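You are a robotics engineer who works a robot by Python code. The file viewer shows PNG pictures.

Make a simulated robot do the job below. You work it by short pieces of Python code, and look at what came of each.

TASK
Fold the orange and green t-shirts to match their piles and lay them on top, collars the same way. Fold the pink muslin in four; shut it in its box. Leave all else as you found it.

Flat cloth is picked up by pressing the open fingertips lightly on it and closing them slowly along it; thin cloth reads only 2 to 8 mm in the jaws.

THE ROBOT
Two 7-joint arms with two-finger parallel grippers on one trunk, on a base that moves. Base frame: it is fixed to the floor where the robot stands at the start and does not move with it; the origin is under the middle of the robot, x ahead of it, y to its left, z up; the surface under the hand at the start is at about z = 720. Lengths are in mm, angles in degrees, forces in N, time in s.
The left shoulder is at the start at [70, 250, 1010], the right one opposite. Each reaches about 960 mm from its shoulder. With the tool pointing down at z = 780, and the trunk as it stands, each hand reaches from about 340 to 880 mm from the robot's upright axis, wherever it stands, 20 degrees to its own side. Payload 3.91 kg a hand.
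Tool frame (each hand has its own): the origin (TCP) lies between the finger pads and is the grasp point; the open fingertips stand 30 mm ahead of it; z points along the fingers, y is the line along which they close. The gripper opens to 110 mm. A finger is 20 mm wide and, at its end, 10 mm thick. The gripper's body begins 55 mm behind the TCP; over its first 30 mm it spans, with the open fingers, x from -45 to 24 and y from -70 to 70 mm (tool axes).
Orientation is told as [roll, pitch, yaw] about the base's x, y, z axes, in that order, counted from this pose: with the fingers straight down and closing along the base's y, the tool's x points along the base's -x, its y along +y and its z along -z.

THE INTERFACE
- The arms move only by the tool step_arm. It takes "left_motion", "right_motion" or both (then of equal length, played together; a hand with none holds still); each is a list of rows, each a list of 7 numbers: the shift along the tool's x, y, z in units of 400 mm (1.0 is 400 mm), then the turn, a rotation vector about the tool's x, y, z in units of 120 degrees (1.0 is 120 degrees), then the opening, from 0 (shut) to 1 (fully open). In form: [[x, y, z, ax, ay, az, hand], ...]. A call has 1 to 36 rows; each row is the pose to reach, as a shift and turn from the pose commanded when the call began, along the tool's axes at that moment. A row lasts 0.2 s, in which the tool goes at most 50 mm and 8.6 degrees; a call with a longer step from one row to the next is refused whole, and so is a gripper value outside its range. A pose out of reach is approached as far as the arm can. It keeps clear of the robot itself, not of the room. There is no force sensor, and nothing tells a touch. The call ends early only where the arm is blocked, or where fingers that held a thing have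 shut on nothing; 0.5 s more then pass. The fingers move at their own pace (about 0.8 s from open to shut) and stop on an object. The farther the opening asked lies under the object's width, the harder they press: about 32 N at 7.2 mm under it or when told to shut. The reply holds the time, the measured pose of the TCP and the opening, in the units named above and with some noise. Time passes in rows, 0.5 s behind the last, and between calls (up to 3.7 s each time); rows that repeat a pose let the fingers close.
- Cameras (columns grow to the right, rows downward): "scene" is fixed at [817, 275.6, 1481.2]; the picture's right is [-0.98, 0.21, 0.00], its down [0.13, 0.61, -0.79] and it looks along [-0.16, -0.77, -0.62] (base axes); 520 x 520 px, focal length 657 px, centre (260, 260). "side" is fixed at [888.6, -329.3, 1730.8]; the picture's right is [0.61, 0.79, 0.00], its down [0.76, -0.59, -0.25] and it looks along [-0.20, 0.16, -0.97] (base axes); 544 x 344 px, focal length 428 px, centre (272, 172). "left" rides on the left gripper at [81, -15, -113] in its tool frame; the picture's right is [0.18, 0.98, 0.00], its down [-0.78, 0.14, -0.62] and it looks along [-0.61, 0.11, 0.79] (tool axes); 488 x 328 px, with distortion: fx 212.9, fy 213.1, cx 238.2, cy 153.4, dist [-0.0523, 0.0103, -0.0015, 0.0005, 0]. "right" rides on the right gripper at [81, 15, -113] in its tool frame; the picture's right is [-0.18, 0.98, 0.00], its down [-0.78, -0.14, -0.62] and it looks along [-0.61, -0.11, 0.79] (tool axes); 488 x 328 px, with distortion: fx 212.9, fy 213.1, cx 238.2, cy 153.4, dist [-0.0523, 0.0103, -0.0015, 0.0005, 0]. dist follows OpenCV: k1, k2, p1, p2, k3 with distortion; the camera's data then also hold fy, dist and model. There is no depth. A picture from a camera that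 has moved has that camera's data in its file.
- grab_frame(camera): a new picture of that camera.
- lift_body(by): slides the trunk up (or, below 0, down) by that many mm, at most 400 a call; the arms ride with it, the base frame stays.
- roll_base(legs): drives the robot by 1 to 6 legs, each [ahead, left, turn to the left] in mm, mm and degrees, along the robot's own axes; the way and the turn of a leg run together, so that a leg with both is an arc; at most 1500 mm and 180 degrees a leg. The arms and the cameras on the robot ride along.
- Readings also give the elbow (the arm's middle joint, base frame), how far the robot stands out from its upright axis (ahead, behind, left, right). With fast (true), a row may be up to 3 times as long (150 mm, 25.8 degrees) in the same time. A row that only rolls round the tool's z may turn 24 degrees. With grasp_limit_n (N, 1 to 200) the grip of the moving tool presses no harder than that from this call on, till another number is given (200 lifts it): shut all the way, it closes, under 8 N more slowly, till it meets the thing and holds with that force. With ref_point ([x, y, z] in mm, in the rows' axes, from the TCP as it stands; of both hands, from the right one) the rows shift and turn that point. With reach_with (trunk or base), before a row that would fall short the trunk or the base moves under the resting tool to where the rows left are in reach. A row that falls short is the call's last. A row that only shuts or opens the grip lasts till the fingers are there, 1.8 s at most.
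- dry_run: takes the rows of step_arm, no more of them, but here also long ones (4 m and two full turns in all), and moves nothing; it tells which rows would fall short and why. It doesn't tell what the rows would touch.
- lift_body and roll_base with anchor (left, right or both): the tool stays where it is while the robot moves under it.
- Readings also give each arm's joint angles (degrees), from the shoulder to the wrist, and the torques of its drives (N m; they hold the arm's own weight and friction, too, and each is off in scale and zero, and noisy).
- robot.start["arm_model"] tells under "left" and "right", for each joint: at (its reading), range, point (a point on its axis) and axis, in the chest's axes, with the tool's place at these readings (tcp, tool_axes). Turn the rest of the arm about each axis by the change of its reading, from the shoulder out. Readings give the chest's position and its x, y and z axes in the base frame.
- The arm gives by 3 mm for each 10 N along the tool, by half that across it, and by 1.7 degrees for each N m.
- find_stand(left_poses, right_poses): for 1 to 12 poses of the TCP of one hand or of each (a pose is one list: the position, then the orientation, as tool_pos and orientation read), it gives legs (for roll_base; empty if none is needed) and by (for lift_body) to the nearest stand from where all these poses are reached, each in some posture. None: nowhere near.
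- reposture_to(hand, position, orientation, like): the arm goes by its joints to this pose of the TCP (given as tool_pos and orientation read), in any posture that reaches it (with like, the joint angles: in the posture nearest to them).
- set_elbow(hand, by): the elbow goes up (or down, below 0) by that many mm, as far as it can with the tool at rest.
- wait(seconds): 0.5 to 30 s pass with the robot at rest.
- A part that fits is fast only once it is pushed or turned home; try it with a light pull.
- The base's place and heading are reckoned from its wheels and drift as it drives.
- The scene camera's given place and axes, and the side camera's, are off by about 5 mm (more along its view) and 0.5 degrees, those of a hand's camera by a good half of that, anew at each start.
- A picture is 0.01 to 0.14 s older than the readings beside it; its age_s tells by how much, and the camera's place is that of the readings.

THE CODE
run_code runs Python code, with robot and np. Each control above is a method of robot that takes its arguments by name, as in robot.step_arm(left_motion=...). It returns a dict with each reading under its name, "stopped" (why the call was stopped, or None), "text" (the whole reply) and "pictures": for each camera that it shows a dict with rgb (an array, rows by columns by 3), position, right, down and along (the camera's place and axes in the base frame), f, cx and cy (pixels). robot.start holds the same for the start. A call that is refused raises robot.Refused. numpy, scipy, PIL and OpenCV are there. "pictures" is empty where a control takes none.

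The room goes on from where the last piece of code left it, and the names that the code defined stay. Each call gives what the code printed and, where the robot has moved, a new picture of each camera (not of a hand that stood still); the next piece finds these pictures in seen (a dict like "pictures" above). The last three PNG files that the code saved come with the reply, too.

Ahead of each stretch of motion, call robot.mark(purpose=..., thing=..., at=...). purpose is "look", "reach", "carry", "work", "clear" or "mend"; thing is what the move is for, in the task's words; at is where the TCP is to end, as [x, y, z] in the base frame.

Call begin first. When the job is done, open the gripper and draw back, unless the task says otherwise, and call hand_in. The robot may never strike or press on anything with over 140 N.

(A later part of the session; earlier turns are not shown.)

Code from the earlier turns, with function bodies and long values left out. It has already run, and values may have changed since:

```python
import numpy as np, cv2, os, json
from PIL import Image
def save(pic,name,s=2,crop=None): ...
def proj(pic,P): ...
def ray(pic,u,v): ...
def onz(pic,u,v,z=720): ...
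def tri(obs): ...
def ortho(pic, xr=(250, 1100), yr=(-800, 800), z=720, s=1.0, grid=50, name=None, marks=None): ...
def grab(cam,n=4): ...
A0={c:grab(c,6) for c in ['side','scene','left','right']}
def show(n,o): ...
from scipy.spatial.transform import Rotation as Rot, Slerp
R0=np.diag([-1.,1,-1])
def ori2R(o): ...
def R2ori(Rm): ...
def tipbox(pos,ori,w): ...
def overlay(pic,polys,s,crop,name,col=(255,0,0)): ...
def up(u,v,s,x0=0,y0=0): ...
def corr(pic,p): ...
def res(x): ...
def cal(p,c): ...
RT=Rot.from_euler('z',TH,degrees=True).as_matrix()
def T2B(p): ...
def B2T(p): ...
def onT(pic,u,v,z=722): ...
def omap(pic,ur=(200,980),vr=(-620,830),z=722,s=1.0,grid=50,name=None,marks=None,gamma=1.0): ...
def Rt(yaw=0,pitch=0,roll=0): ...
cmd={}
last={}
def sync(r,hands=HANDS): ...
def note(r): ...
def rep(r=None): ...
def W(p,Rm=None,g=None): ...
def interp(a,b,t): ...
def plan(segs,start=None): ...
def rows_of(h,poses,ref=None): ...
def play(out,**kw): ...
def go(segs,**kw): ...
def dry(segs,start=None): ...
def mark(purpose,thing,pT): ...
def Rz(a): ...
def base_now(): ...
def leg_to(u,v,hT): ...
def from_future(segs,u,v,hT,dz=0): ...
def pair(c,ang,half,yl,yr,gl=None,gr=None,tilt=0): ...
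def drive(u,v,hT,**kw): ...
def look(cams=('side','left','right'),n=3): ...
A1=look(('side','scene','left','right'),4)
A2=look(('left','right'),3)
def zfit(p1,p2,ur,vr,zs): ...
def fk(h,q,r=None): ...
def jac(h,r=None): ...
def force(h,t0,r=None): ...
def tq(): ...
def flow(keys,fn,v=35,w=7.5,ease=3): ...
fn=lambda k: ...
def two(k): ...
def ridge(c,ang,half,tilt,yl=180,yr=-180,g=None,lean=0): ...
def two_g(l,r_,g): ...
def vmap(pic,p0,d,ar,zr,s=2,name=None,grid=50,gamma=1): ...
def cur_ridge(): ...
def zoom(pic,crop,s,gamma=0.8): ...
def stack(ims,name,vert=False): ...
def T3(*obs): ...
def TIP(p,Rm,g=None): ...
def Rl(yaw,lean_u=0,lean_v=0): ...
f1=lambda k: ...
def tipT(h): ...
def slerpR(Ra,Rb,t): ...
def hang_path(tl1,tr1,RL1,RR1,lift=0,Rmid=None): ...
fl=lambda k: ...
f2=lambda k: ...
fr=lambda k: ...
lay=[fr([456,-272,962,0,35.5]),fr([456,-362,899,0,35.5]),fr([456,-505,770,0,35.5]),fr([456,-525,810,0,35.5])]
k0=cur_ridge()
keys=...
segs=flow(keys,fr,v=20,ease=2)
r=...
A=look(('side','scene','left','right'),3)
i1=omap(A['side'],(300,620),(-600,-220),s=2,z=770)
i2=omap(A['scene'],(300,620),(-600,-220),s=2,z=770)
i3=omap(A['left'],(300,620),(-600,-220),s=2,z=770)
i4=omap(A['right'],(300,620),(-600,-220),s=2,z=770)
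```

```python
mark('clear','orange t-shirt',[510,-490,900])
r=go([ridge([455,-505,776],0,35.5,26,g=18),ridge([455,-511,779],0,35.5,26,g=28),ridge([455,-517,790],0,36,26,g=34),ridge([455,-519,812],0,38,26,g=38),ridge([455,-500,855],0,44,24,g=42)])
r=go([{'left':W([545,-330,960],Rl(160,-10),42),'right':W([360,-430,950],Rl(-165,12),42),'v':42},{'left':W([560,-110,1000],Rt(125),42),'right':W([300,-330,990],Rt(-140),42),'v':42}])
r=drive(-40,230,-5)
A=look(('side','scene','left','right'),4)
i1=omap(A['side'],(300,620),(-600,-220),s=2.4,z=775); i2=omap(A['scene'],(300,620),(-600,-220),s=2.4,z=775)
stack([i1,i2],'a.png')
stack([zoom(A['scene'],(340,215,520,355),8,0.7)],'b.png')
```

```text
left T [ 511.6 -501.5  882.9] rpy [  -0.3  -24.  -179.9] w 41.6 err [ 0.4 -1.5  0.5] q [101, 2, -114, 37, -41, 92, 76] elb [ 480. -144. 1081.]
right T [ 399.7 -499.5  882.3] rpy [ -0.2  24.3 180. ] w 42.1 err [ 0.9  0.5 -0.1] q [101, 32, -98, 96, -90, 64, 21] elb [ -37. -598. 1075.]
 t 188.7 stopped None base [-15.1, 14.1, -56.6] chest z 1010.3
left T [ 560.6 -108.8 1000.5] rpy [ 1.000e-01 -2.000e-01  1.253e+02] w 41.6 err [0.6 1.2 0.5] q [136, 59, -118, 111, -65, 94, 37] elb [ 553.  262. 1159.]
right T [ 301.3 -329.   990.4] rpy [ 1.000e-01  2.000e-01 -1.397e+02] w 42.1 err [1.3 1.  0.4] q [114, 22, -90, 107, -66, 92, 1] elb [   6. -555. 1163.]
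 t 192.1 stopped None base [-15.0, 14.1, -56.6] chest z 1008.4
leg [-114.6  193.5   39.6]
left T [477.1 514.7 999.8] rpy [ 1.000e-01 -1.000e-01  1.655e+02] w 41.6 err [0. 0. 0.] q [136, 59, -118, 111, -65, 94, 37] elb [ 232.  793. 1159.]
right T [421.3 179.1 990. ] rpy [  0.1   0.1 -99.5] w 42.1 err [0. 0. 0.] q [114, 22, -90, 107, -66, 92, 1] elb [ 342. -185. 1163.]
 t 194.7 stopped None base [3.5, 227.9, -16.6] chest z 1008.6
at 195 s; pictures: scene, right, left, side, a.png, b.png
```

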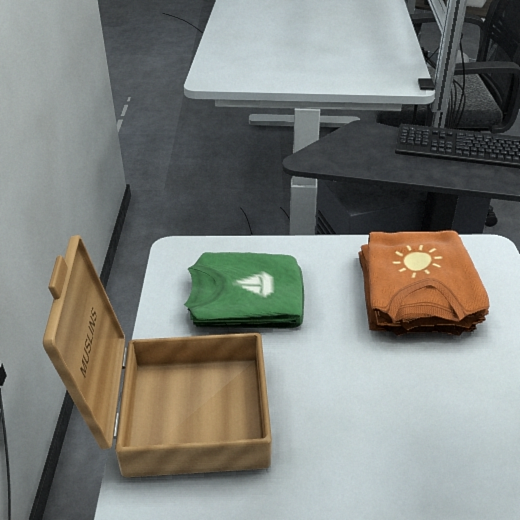

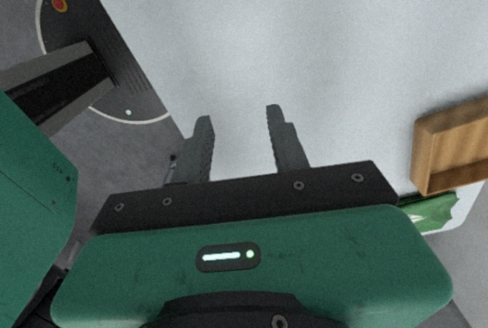

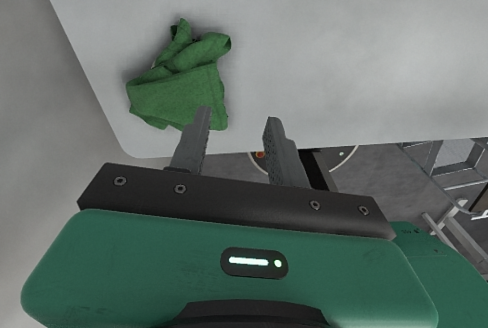

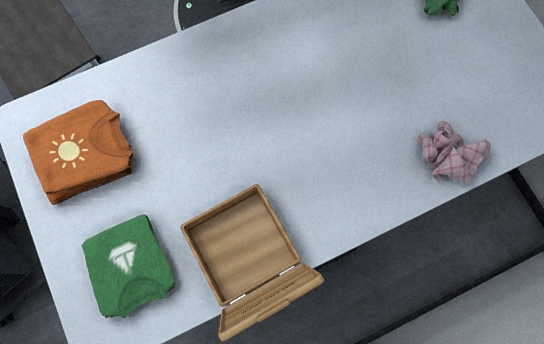

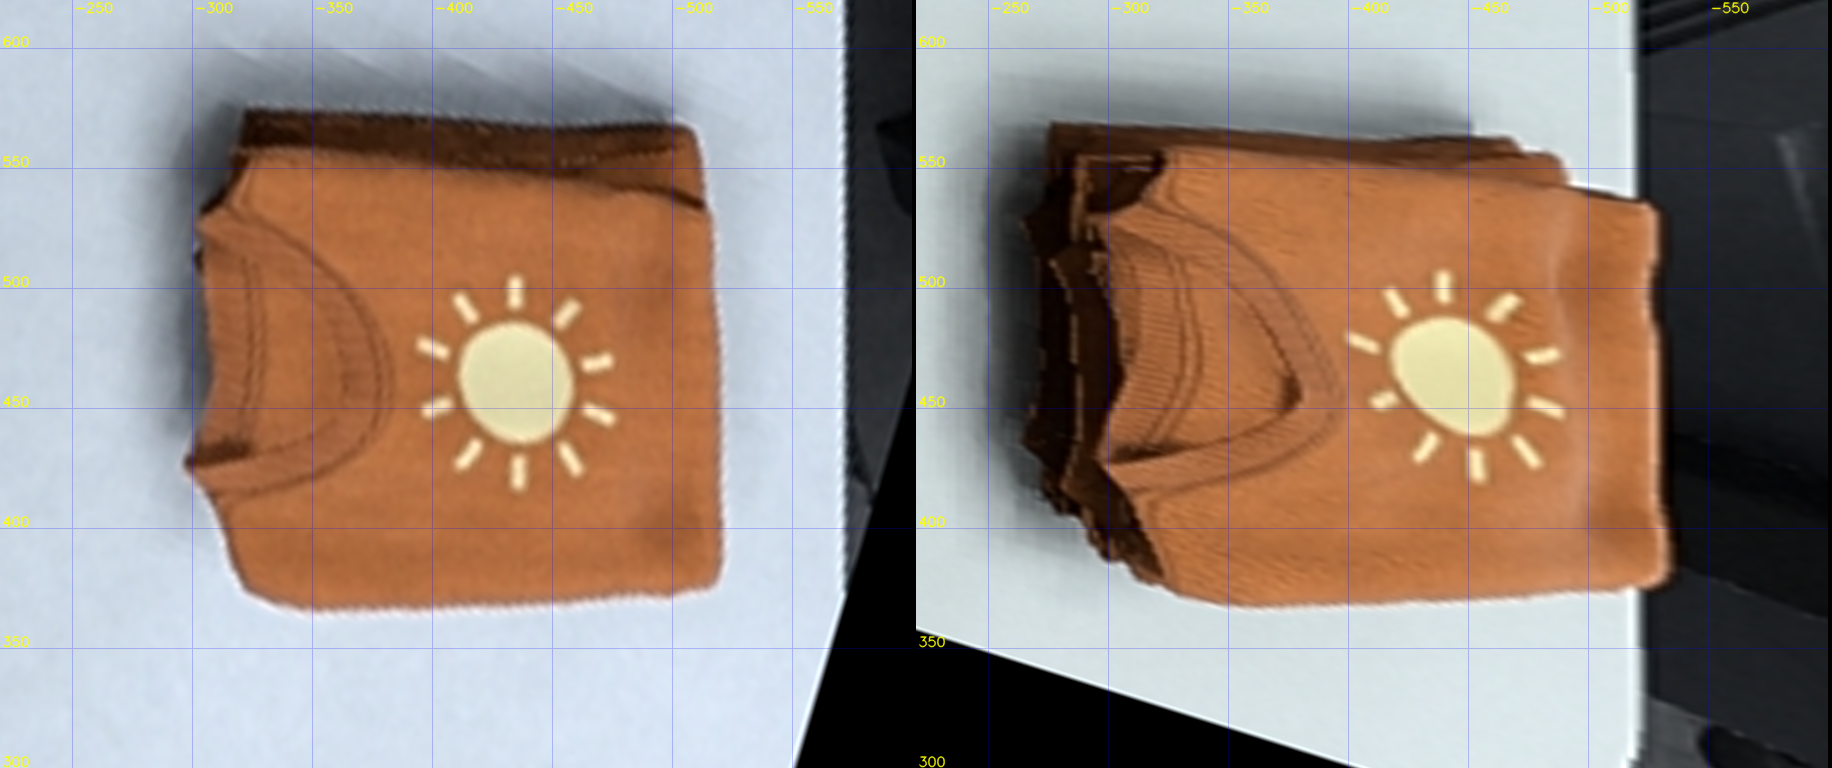

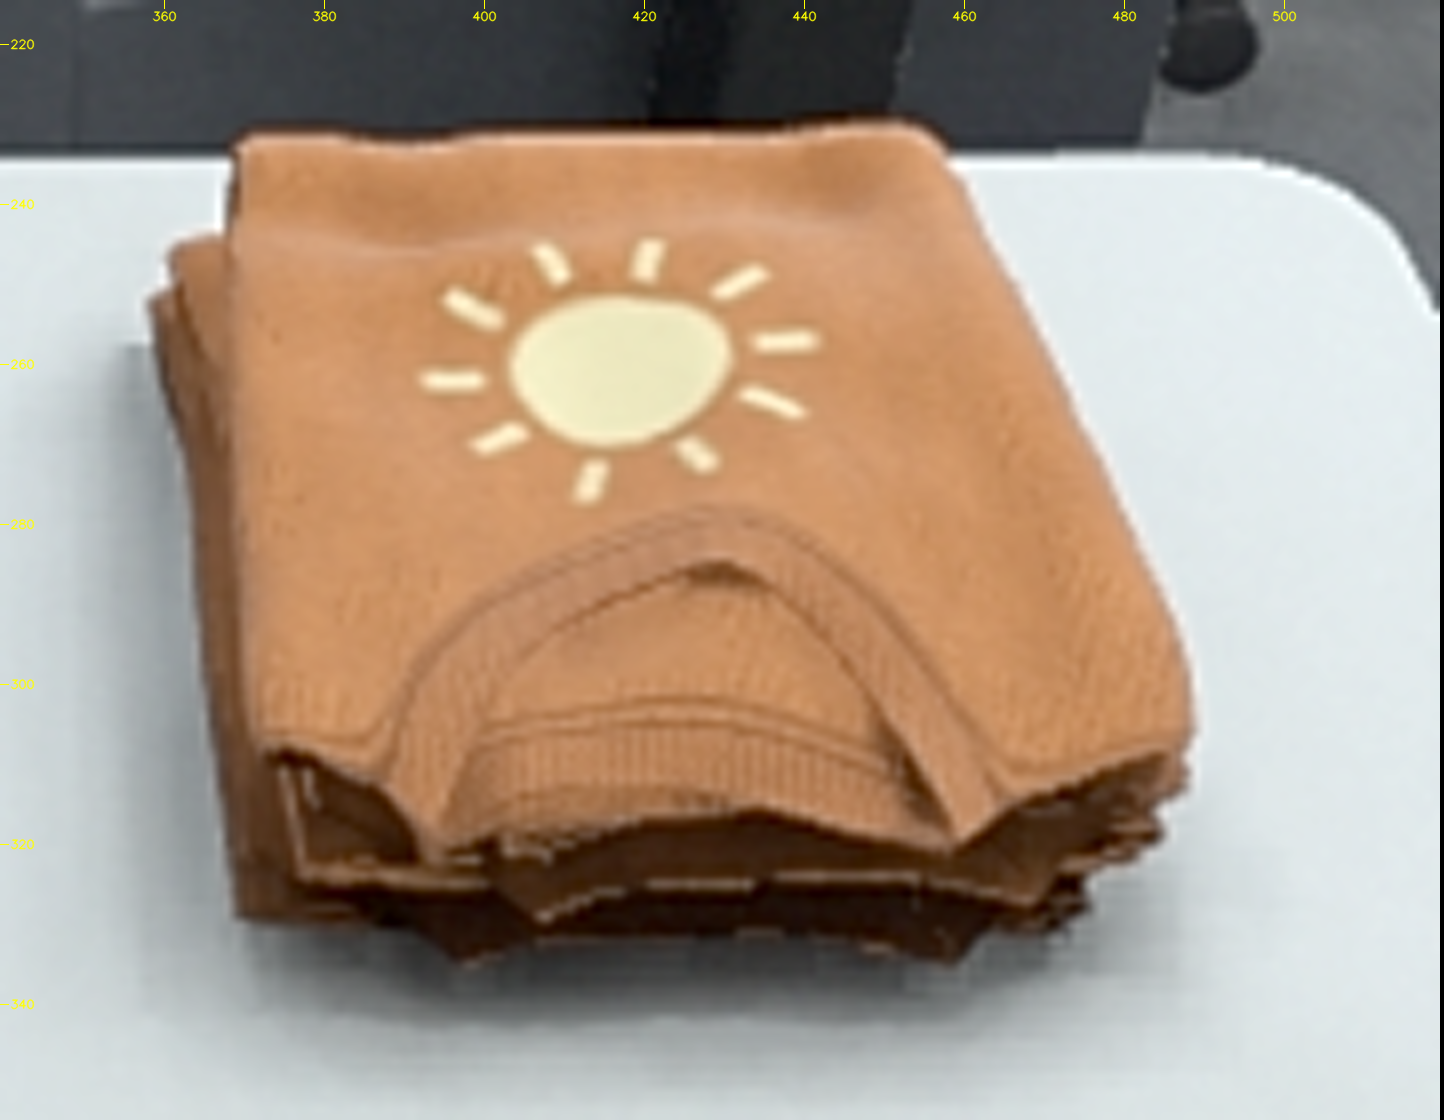

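```python
print('sun',T3((A['side'],68.5,150.5),(A['scene'],417,260.5)))
stack([zoom(A['left'],(110,5,250,145),8,0.55)],'a.png')
i1=omap(A['left'],(260,580),(480,820),s=3,z=740,gamma=0.55)
stack([i1],'b.png')
stack([zoom(A['side'],(405,0,480,35),12,0.55),zoom(cal(A0['left'],'left'),(420,30,488,130),9,0.55)],'c.png')
```

```text
sun (array([ 467.6, -430.8,  785.9]), array([0.7, 0.7]))
at 195 s; pictures: a.png, b.png, c.png
```

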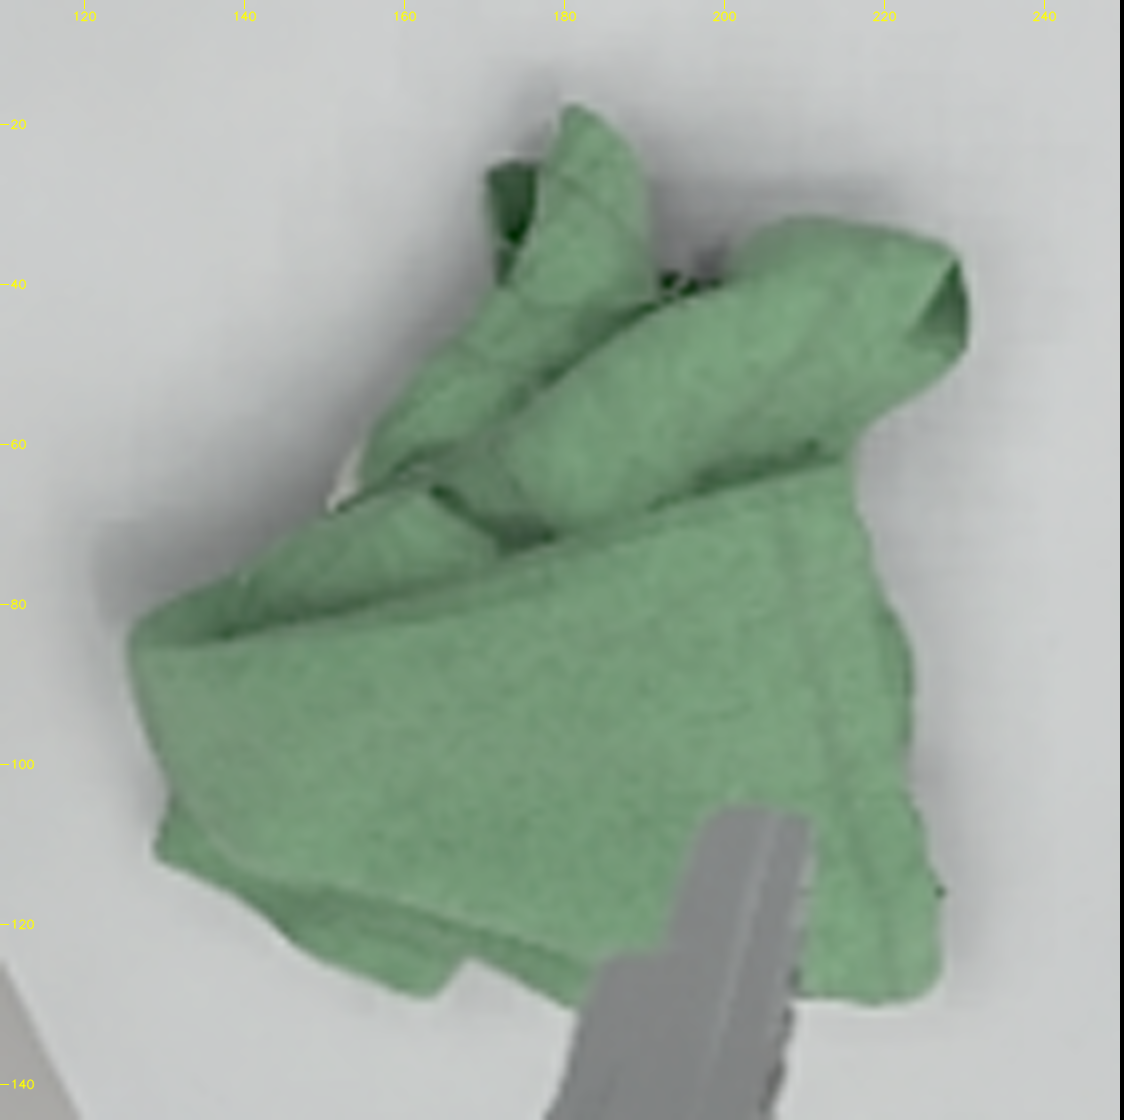

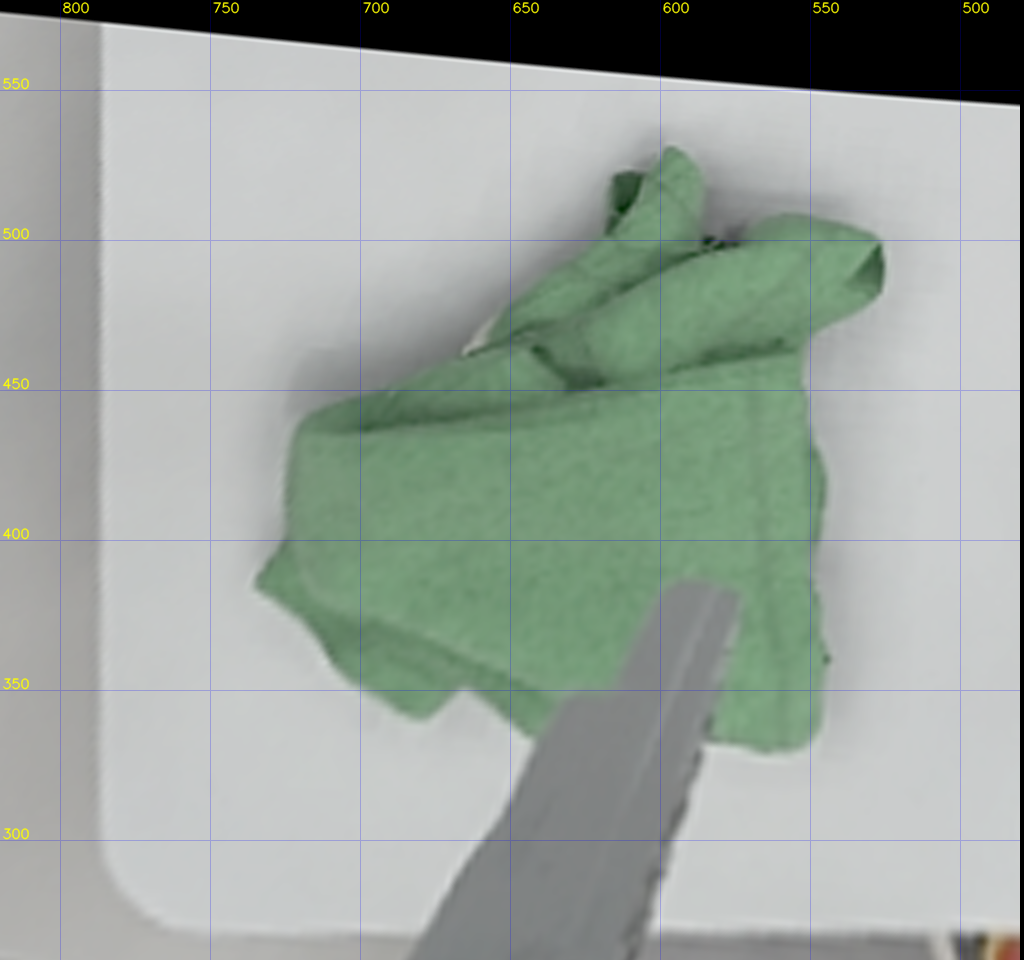

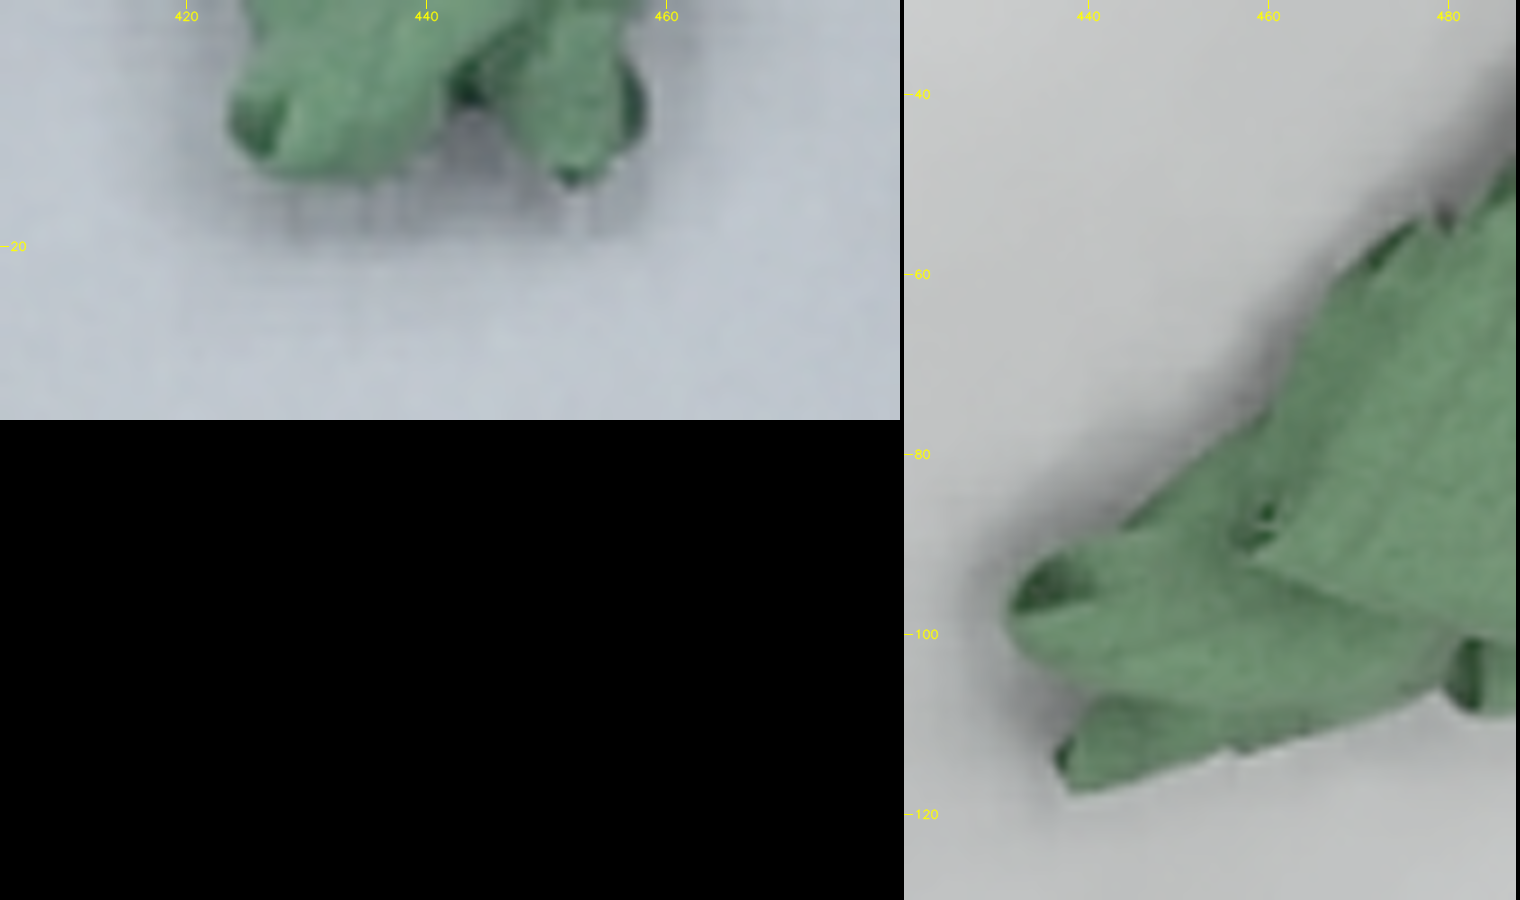

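```python
stack([zoom(A1['right'],(80,120,170,200),9,0.7),zoom(A2['right'],(90,160,150,200),9,0.7)],'a.png')
for uv in ((107,134),(141,187)): print(onT(A1['right'],*uv,0).round())
print(last['stands out'])
print('tip',T3((A['left'],181.5,17.5),(A['side'],452,15)))
print('bulb',T3((A['left'],229,42),(A['side'],425.5,10)))
print('hem far end',T3((A['left'],216,61),(cal(A0['left'],'left'),458,91)))
```

```text
[-109.  914.    0.]
[-535.  922.    0.]
[600.0, 290.0, 670.0, 440.0]
tip (array([524.5, 594.8, 725.7]), array([7.3, 7.3]))
bulb (array([487.4, 525.5, 741.7]), array([5.1, 5.1]))
hem far end (array([466.7, 550.8, 753.9]), array([1.3, 1.3]))
at 195 s; pictures: a.png
```

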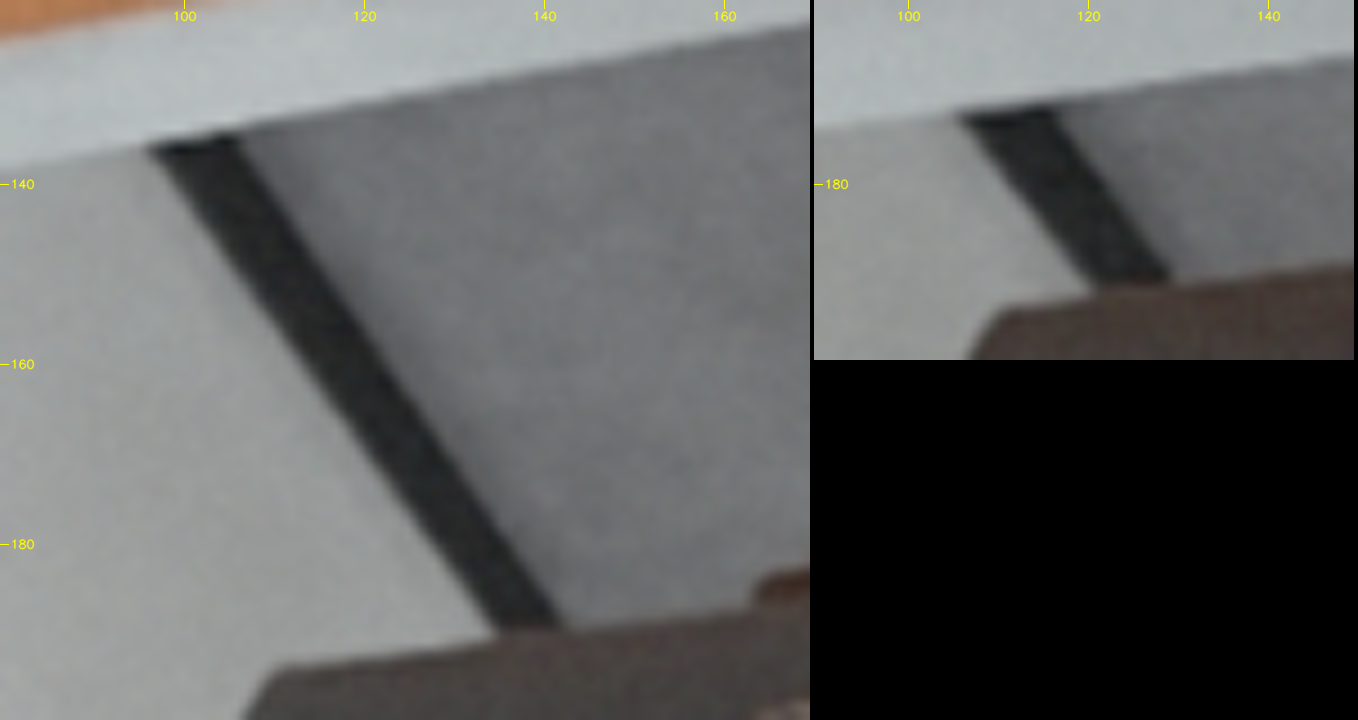

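```python
mark('reach','green t-shirt',[520,597,755])
r=drive(-50,100,-5)
segs=[{'left':TIP([520,500,900],Rl(160,0,8),44),'v':40},{'left':TIP([540,590,815],Rl(160,0,10),44),'v':35}]
r=dry(segs)
if 'every row' in r['text']:
    r=go(segs[:1]); print(r['stands out'])
    if B2T(r['left_elbow'])[1]<740:
        r=go(segs[1:]); print(r['stands out'])
A=look(('left',),4)
stack([zoom(A['left'],(60,0,420,200),5,0.55)],'a.png')
```

```text
leg [   4.3 -123.7   -0.4]
left T [ 473.3  388.2 1000.4] rpy [  0.   -0.2 165.1] w 41.6 err [0. 0. 0.] q [136, 59, -118, 111, -65, 94, 37] elb [ 230.  669. 1159.]
right T [415.6  52.8 990. ] rpy [  0.1   0.2 -99.9] w 42.1 err [0. 0. 0.] q [114, 22, -90, 107, -66, 92, 1] elb [ 334. -309. 1162.]
 t 196.4 stopped None base [-25.0, 110.5, -16.8] chest z 1008.5
8 rows: every row is in reach
left T [520.  495.4 930. ] rpy [ -7.4  -2.5 160.4] w 44.6 err [-0.  -0.4  0.3] q [130, 65, -124, 105, -80, 94, 20] elb [ 218.  690. 1120.]
right T [415.6  54.1 989.8] rpy [  0.1   0.2 -99.8] w 42.1 err [ 0.   1.3 -0.2] q [114, 22, -90, 107, -66, 92, 1] elb [ 334. -309. 1162.]
 t 198.3 stopped None base [-24.9, 110.6, -16.7] chest z 1008.3
[640.0, 290.0, 690.0, 440.0]
left T [540.3 584.8 844.5] rpy [ -9.2  -3.1 160.5] w 44.6 err [ 0.3  0.  -0. ] q [121, 71, -125, 98, -90, 88, 9] elb [ 203.  710. 1073.]
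right T [415.6  54.1 989.9] rpy [  0.1   0.2 -99.8] w 42.1 err [ 0.   1.3 -0.1] q [114, 22, -90, 107, -66, 92, 1] elb [ 334. -309. 1162.]
 t 199.6 stopped None base [-24.9, 110.6, -16.7] chest z 1007.7
[650.0, 290.0, 700.0, 440.0]
at 200 s; pictures: scene, right, left, side, a.png
```

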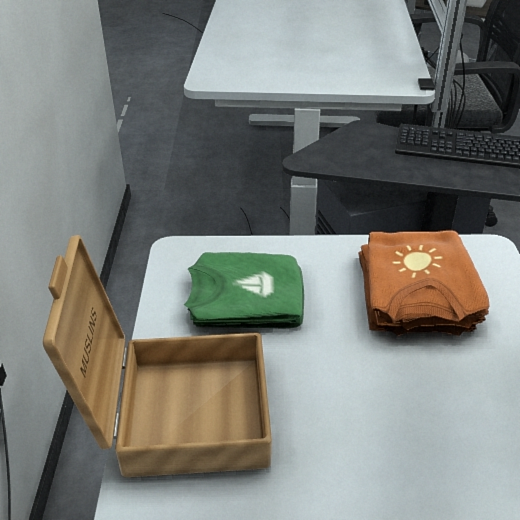

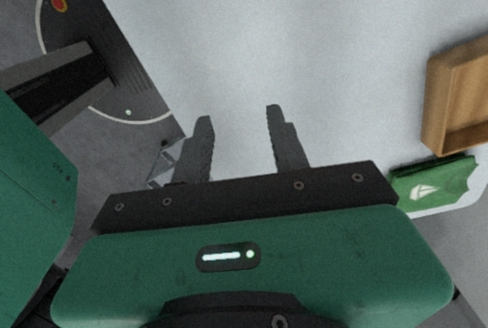

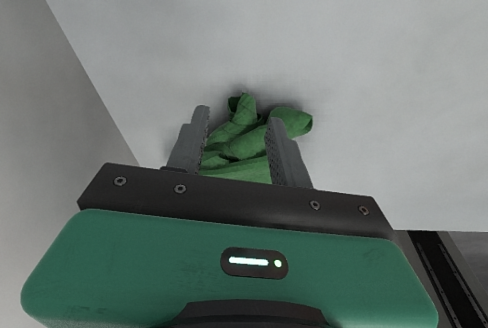

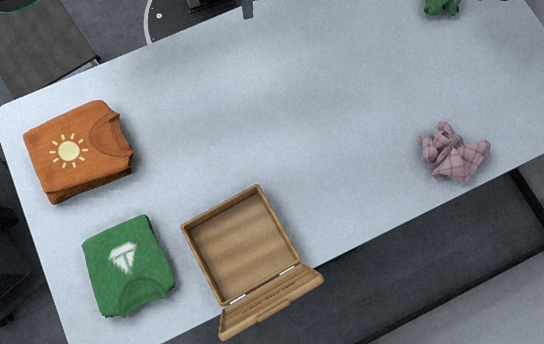

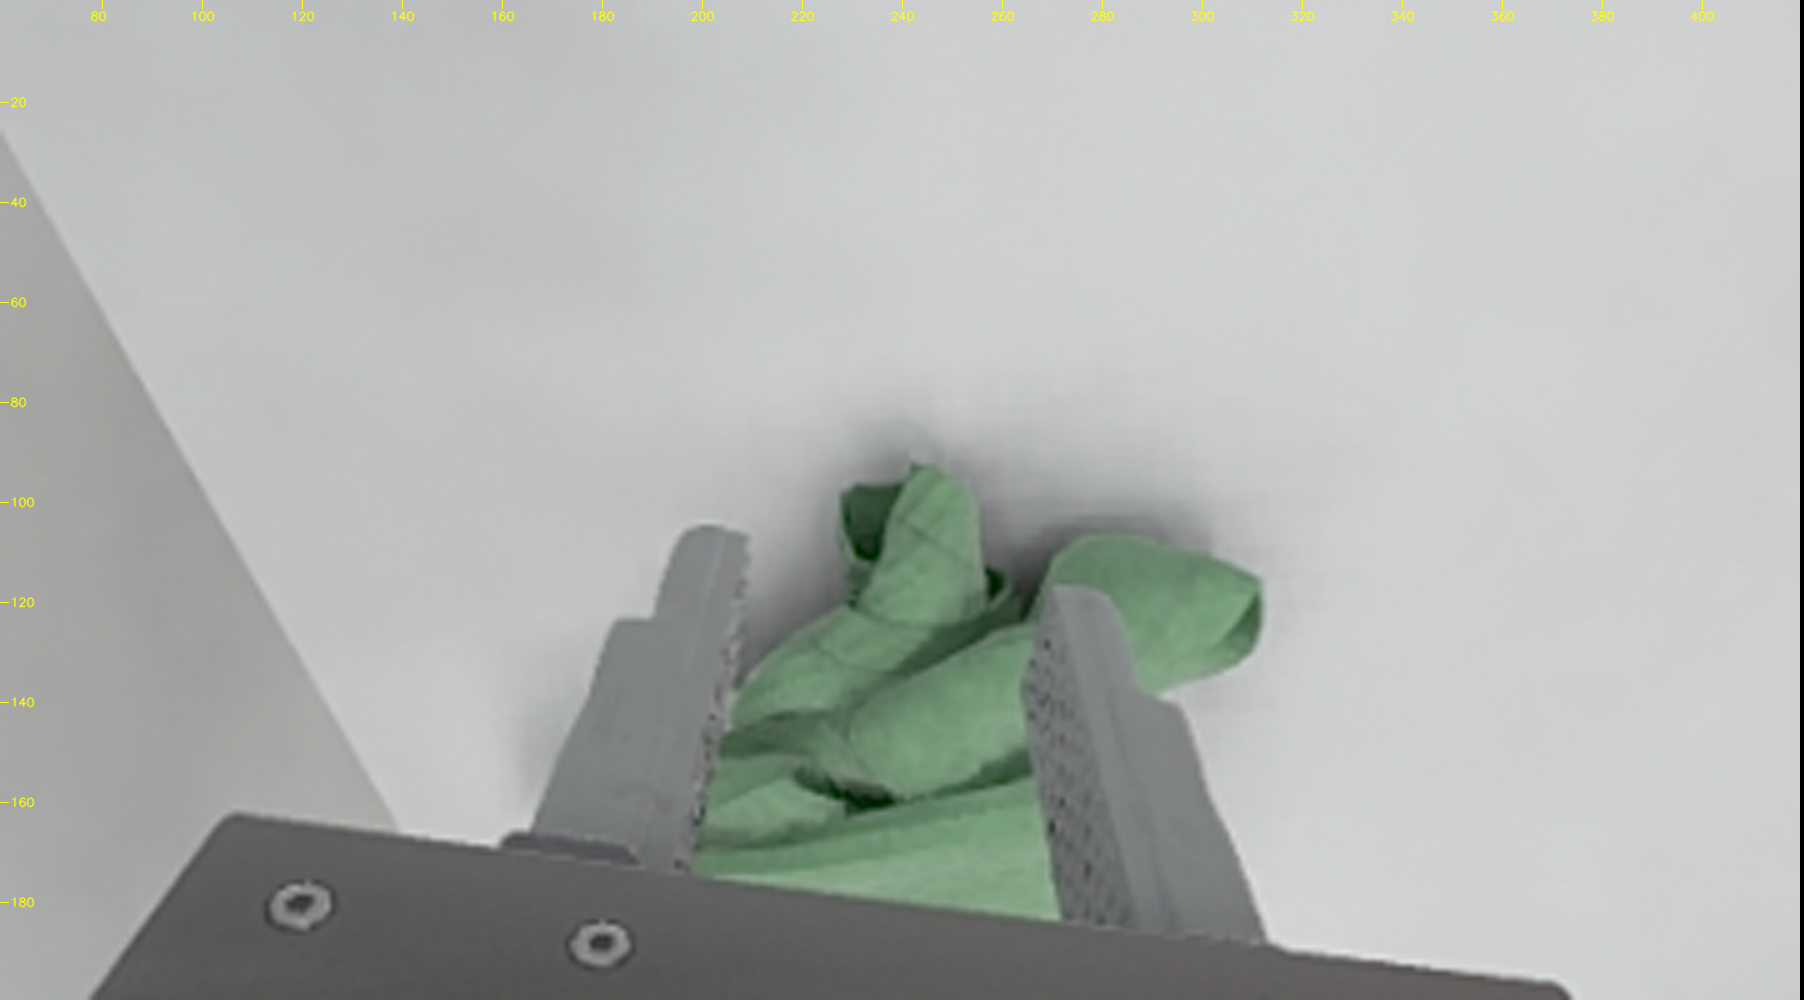

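```python
Lg=A['left']; Ls=cal(seen['side'],'side'); L0=cal(A0['left'],'left')
print('apex',T3((Lg,243,92.5),(Ls,452,15)),T3((Lg,243,92.5),(L0,438.5,117.5)))
print('bulb',T3((Lg,311,120),(Ls,425.5,10)),T3((Lg,311,120),(L0,432,96)))
for z in (725,740,755,765): print(z,[onT(Lg,u,v,z).round() for u,v in ((243,92.5),(247,107),(243,123),(229,98),(255,110),(238,108))])
```

```text
apex (array([512.7, 607.1, 701.4]), array([3.7, 3.7])) (array([528.7, 600.6, 729.1]), array([0.7, 0.7]))
bulb (array([484.2, 527.3, 733.2]), array([5.1, 5.1])) (array([494.9, 526.6, 737.6]), array([2.1, 2.1]))
725 [array([526., 602., 725.]), array([508., 600., 725.]), array([486., 608., 725.]), array([521., 619., 725.]), array([503., 591., 725.]), array([507., 611., 725.])]
740 [array([532., 599., 740.]), array([515., 597., 740.]), array([495., 604., 740.]), array([528., 615., 740.]), array([511., 588., 740.]), array([515., 607., 740.])]
755 [array([539., 595., 755.]), array([523., 594., 755.]), array([504., 601., 755.]), array([534., 611., 755.]), array([519., 586., 755.]), array([522., 603., 755.])]
765 [array([543., 593., 765.]), array([527., 591., 765.]), array([510., 598., 765.]), array([538., 608., 765.]), array([524., 584., 765.]), array([527., 601., 765.])]
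at 200 s; pictures: none, as the robot has not moved
```

```python
def cam_at(h,pic,pT,rpyT):
    p0=np.array(last[h+'_tool_pos']); Rm0=ori2R(last[h+'_orientation'])
    Rm=RT@Rot.from_euler('xyz',rpyT,degrees=True).as_matrix()@R0; M=Rm@Rm0.T
    q=dict(pic); q['position']=T2B(pT)+M@(pic['position']-p0)
    for k in ('right','down','along'): q[k]=M@pic[k]
    return q
Lp=cam_at('left',Lg,[477.1,514.7,999.8],[0.1,-0.1,165.5])
for n,a,b in (('apex',(243,92.5),(181,17.5)),('left tip',(228.5,98),(170.5,26)),('bulb notch',(311,115),(229,37)),('seam',(240,102),(179,26)),('front neck',(232,121),(173,41)),('dark',(219,154),(163.5,65.5))):
    print(n,T3((Lg,*a),(Lp,*b)))
print('table left edge',onT(Lg,60,27,720).round(),onT(Lg,139,165,720).round(),' near edge',onT(Lg,400,231,720).round(),onT(Lg,485,232,720).round())
print('earlier view left edge',onT(Lp,55,10,720).round(),onT(Lp,115,135,720).round(),' near',onT(Lp,260,151,720).round(),onT(Lp,440,141,720).round())
print('start view left edge',onT(L0,487,136,720).round(),onT(L0,392,210,720).round())
Rg=cal(seen['right'],'right'); print('right near edge',onT(Rg,100,5,720).round(),onT(Rg,175,125,720).round())
```

```text
apex (array([531.1, 598.4, 736.4]), array([0.9, 0.9]))
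left tip (array([519.9, 620.7, 721.9]), array([0.2, 0.2]))
bulb notch (array([498.4, 527.3, 736.5]), array([0.1, 0.1]))
seam (array([520.1, 603.9, 735.9]), array([0.6, 0.6]))
front neck (array([501.2, 615.6, 744.5]), array([0.1, 0.1]))
dark (array([471.6, 632.5, 767.9]), array([0., 0.]))
table left edge [625. 802. 720.] [413. 803. 720.]  near edge [252. 365. 720.] [257. 242. 720.]
earlier view left edge [560. 800. 720.] [322. 802. 720.]  near [253. 480. 720.] [251.  57. 720.]
start view left edge [515. 793. 720.] [856. 798. 720.]
right near edge [243. 190. 720.] [245. -33. 720.]
at 200 s; pictures: none, as the robot has not moved
```

```python
RN=Rt(170)
r=go([{'left':TIP([518,598,765],RN,36),'v':28},{'left':TIP([517,598,722],RN,36),'v':11},{'n':1}])
A=look(('left',),2); i1=zoom(A['left'],(140,40,340,190),5,0.55)
r=go([{'left':TIP([517,598.5,722],RN,0),'n':7},{'n':2}])
A=look(('left',),2); stack([i1,zoom(A['left'],(140,40,340,190),5,0.55)],'a.png')
```

```text
left T [516.9 597.9 752.2] rpy [1.000e-01 0.000e+00 1.698e+02] w 36.1 err [-0.1 -0.1  0.2] q [108, 77, -121, 98, -88, 76, 14] elb [ 177.  725. 1032.]
right T [415.4  54.1 989.8] rpy [  0.1   0.2 -99.8] w 42.1 err [-0.2  1.3 -0.2] q [114, 22, -90, 107, -66, 91, 1] elb [ 334. -309. 1163.]
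 t 201.3 stopped None base [-24.9, 110.6, -16.7] chest z 1009.0
left T [517.2 598.4 752.1] rpy [  0.2   0.  170.1] w 3.0 err [ 0.2 -0.1  0.1] q [108, 77, -121, 98, -88, 76, 14] elb [ 177.  725. 1032.]
right T [415.6  54.  989.8] rpy [  0.1   0.2 -99.8] w 42.1 err [-0.1  1.2 -0.2] q [114, 22, -90, 107, -66, 91, 1] elb [ 334. -310. 1162.]
 t 204.7 stopped None base [-24.9, 110.6, -16.7] chest z 1008.9
at 205 s; pictures: scene, left, side
```

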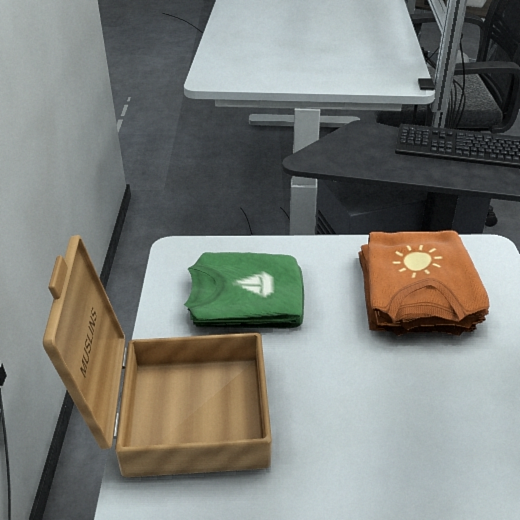

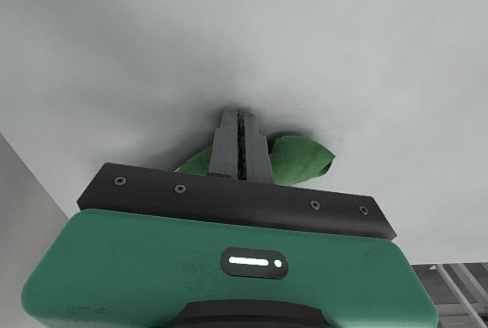

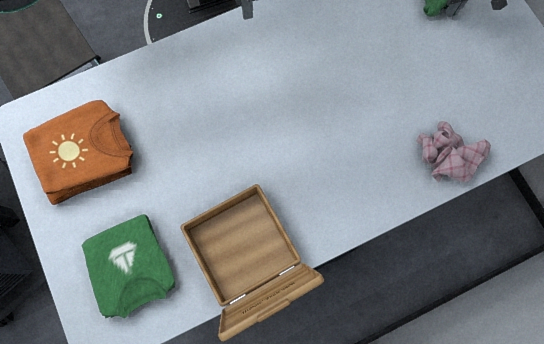

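```python
mark('carry','green t-shirt',[560,-40,1260])
f3=lambda k:{'left':TIP(k[:3],Rl(k[3],k[4],k[5])),'right':W(k[6:9],Rt(k[9]))}
p=B2T(cmd['right'][0])
segs=flow([[517,598.5,722,170,0,0,*p,-99.9],[510,592,830,170,3,0,*(p+[0,-30,0]),-100],[510,520,1090,172,14,-4,400,-100,980,-100],[560,190,1225,185,22,-14,390,-190,960,-100]],f3,v=38)
r=dry(segs)
if 'every row' in r['text']:
    r=go(segs)
    if r['left_width']>1.2: r=drive(-65,25,-17)
A=look(('side','scene','left','right'),3)
```

```text
23 rows: every row is in reach
left T [ 549.3  197.7 1252. ] rpy [  17.    19.9 -169. ] w 3.0 err [0.5 1.  0. ] q [136, 32, -95, 82, -65, 91, 66] elb [ 299.  525. 1261.]
right T [ 390.2 -190.3  959.7] rpy [  0.1   0.2 -99.9] w 42.1 err [ 0.2 -0.3 -0.3] q [112, 58, -92, 121, -72, 98, -21] elb [ 184. -496. 1094.]
 t 210.6 stopped None base [-24.9, 110.6, -16.7] chest z 1008.5
leg [ -2.7 -80.1 -12.3]
left T [ 537.2  -10.  1252.2] rpy [ 17.   19.8 178.4] w 3.0 err [0. 0. 0.] q [136, 32, -95, 82, -65, 91, 66] elb [ 363.  362. 1261.]
right T [ 299.3 -354.7  959.7] rpy [ 1.000e-01  2.000e-01 -1.122e+02] w 42.1 err [0. 0. 0.] q [112, 58, -92, 121, -72, 98, -21] elb [  32. -609. 1094.]
 t 212.7 stopped None base [-60.0, 41.8, -28.8] chest z 1008.3
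at 217 s; pictures: scene, right, left, side
```

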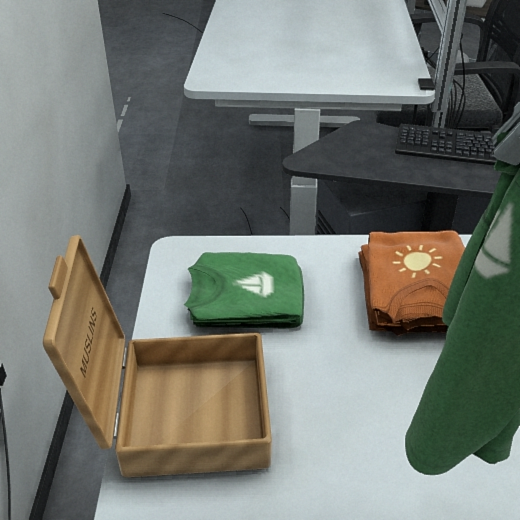

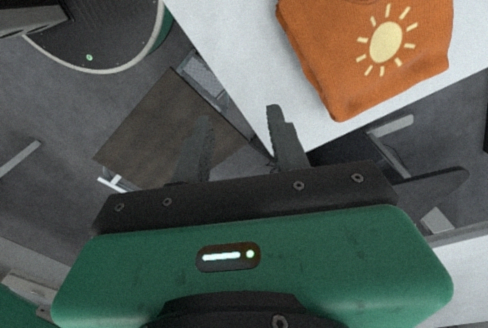

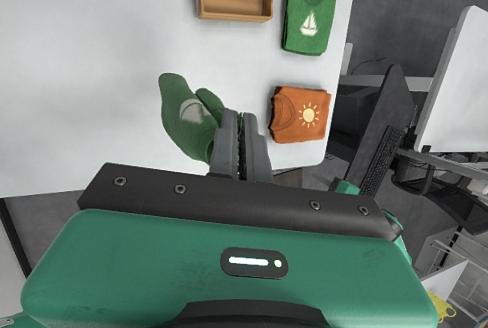

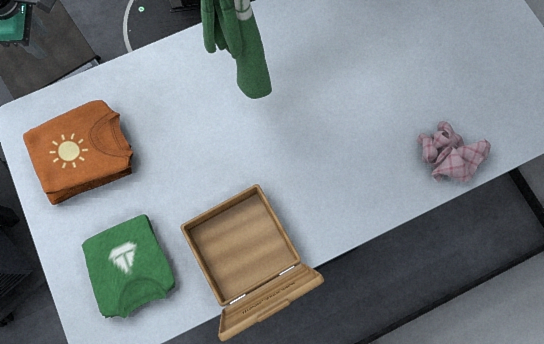

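```python
A=look(('side','scene','left'),6)
stack([zoom(A['scene'],(390,120,520,490),3,0.45),zoom(A['side'],(185,0,290,110),8,0.5)],'a.png')
stack([zoom(A['left'],(145,60,250,175),9,0.5)],'b.png')
```

```text
at 220 s; pictures: a.png, b.png
```

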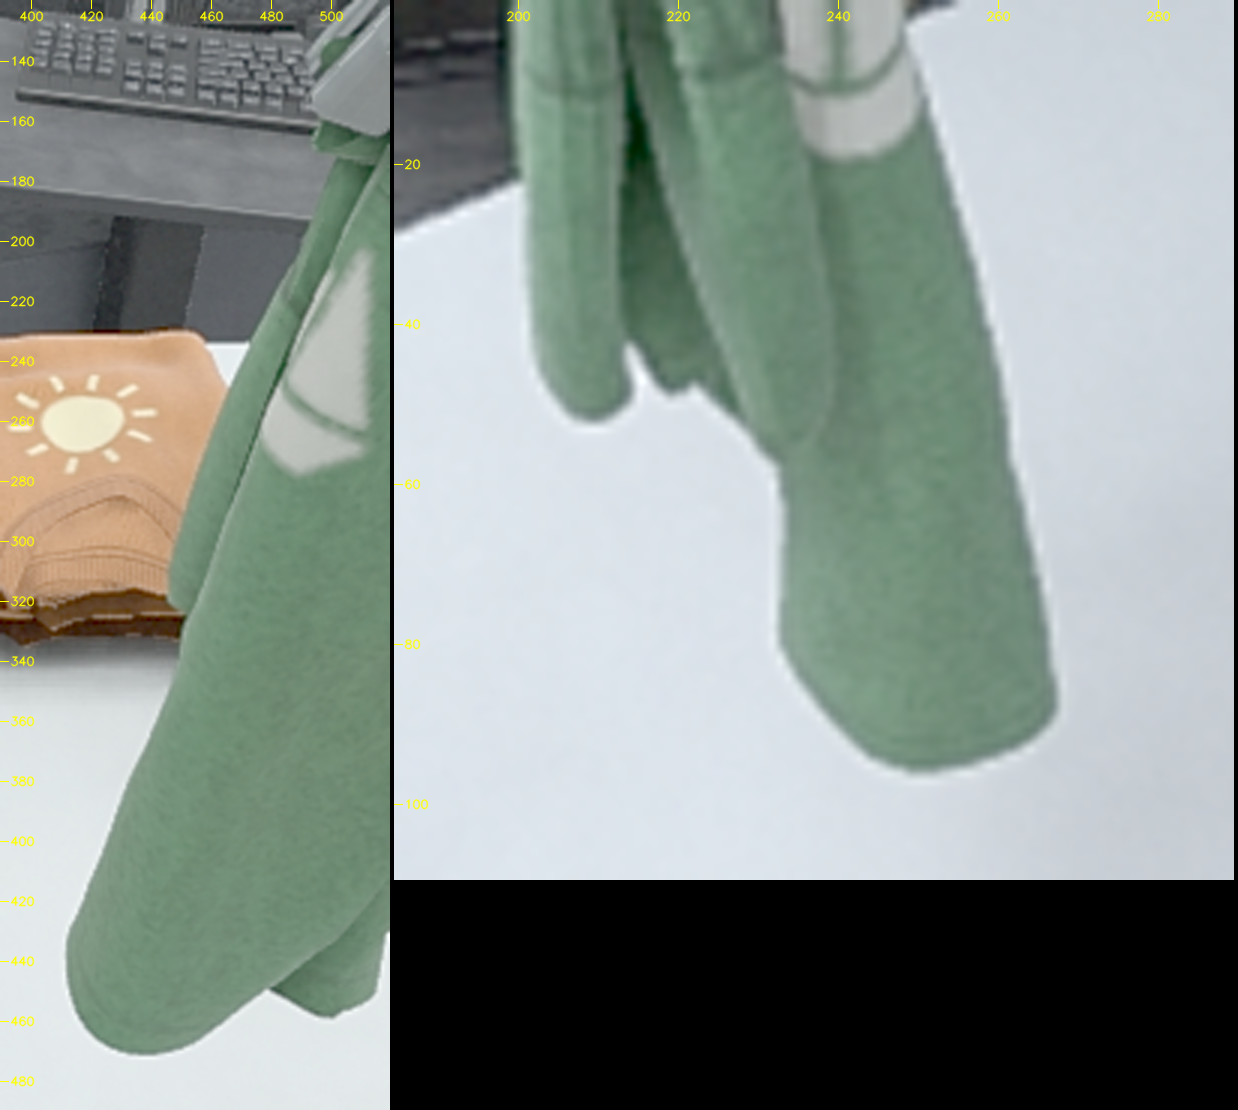

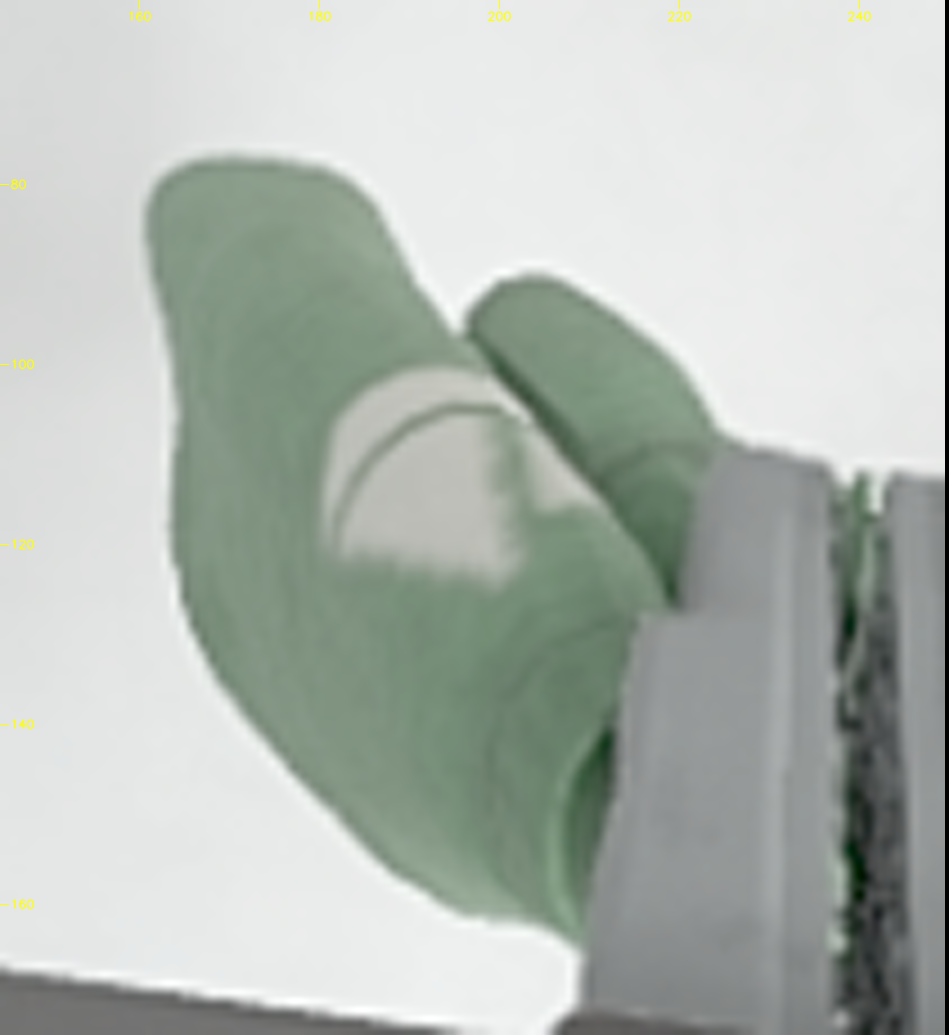

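```python
print('big flute',T3((A['side'],250,96),(A['scene'],413,445)),T3((A['side'],267,88),(A['scene'],436,471)))
print('low bit',T3((A['side'],220,48),(A['scene'],499,458)))
mark('reach','green t-shirt',[500,-50,860])
RH=Rl(-90,0,62)
segs=[{'right':TIP([410,-265,925],Rl(-100,0,30),56)},{'right':TIP([490,-150,885],RH,56),'v':35}]
r=dry(segs)
if 'every row' in r['text']:
    r=go(segs)
    A=look(('side','scene','right'),4)
    stack([zoom(A['right'],(100,0,400,200),6,0.45)],'a.png')
```

```text
big flute (array([560.4, -10.1, 858. ]), array([4.5, 4.5])) (array([552.1,  29.9, 862.7]), array([4.2, 4.2]))
low bit (array([438. , -17. , 839.1]), array([25.4, 25.4]))
9 rows: every row is in reach
left T [ 537.5   -9.5 1252.2] rpy [ 16.9  19.8 178.4] w 3.0 err [0.3 0.5 0. ] q [137, 32, -95, 82, -65, 92, 66] elb [ 363.  362. 1261.]
right T [ 490.3 -176.4  899. ] rpy [  0.3  62.1 -89.9] w 56.1 err [ 0.3  0.1 -0.1] q [79, 37, -77, 91, -45, 63, -65] elb [ 174. -542.  951.]
 t 222.4 stopped None base [-60.0, 41.8, -28.8] chest z 1007.9
at 223 s; pictures: scene, right, side, a.png
```

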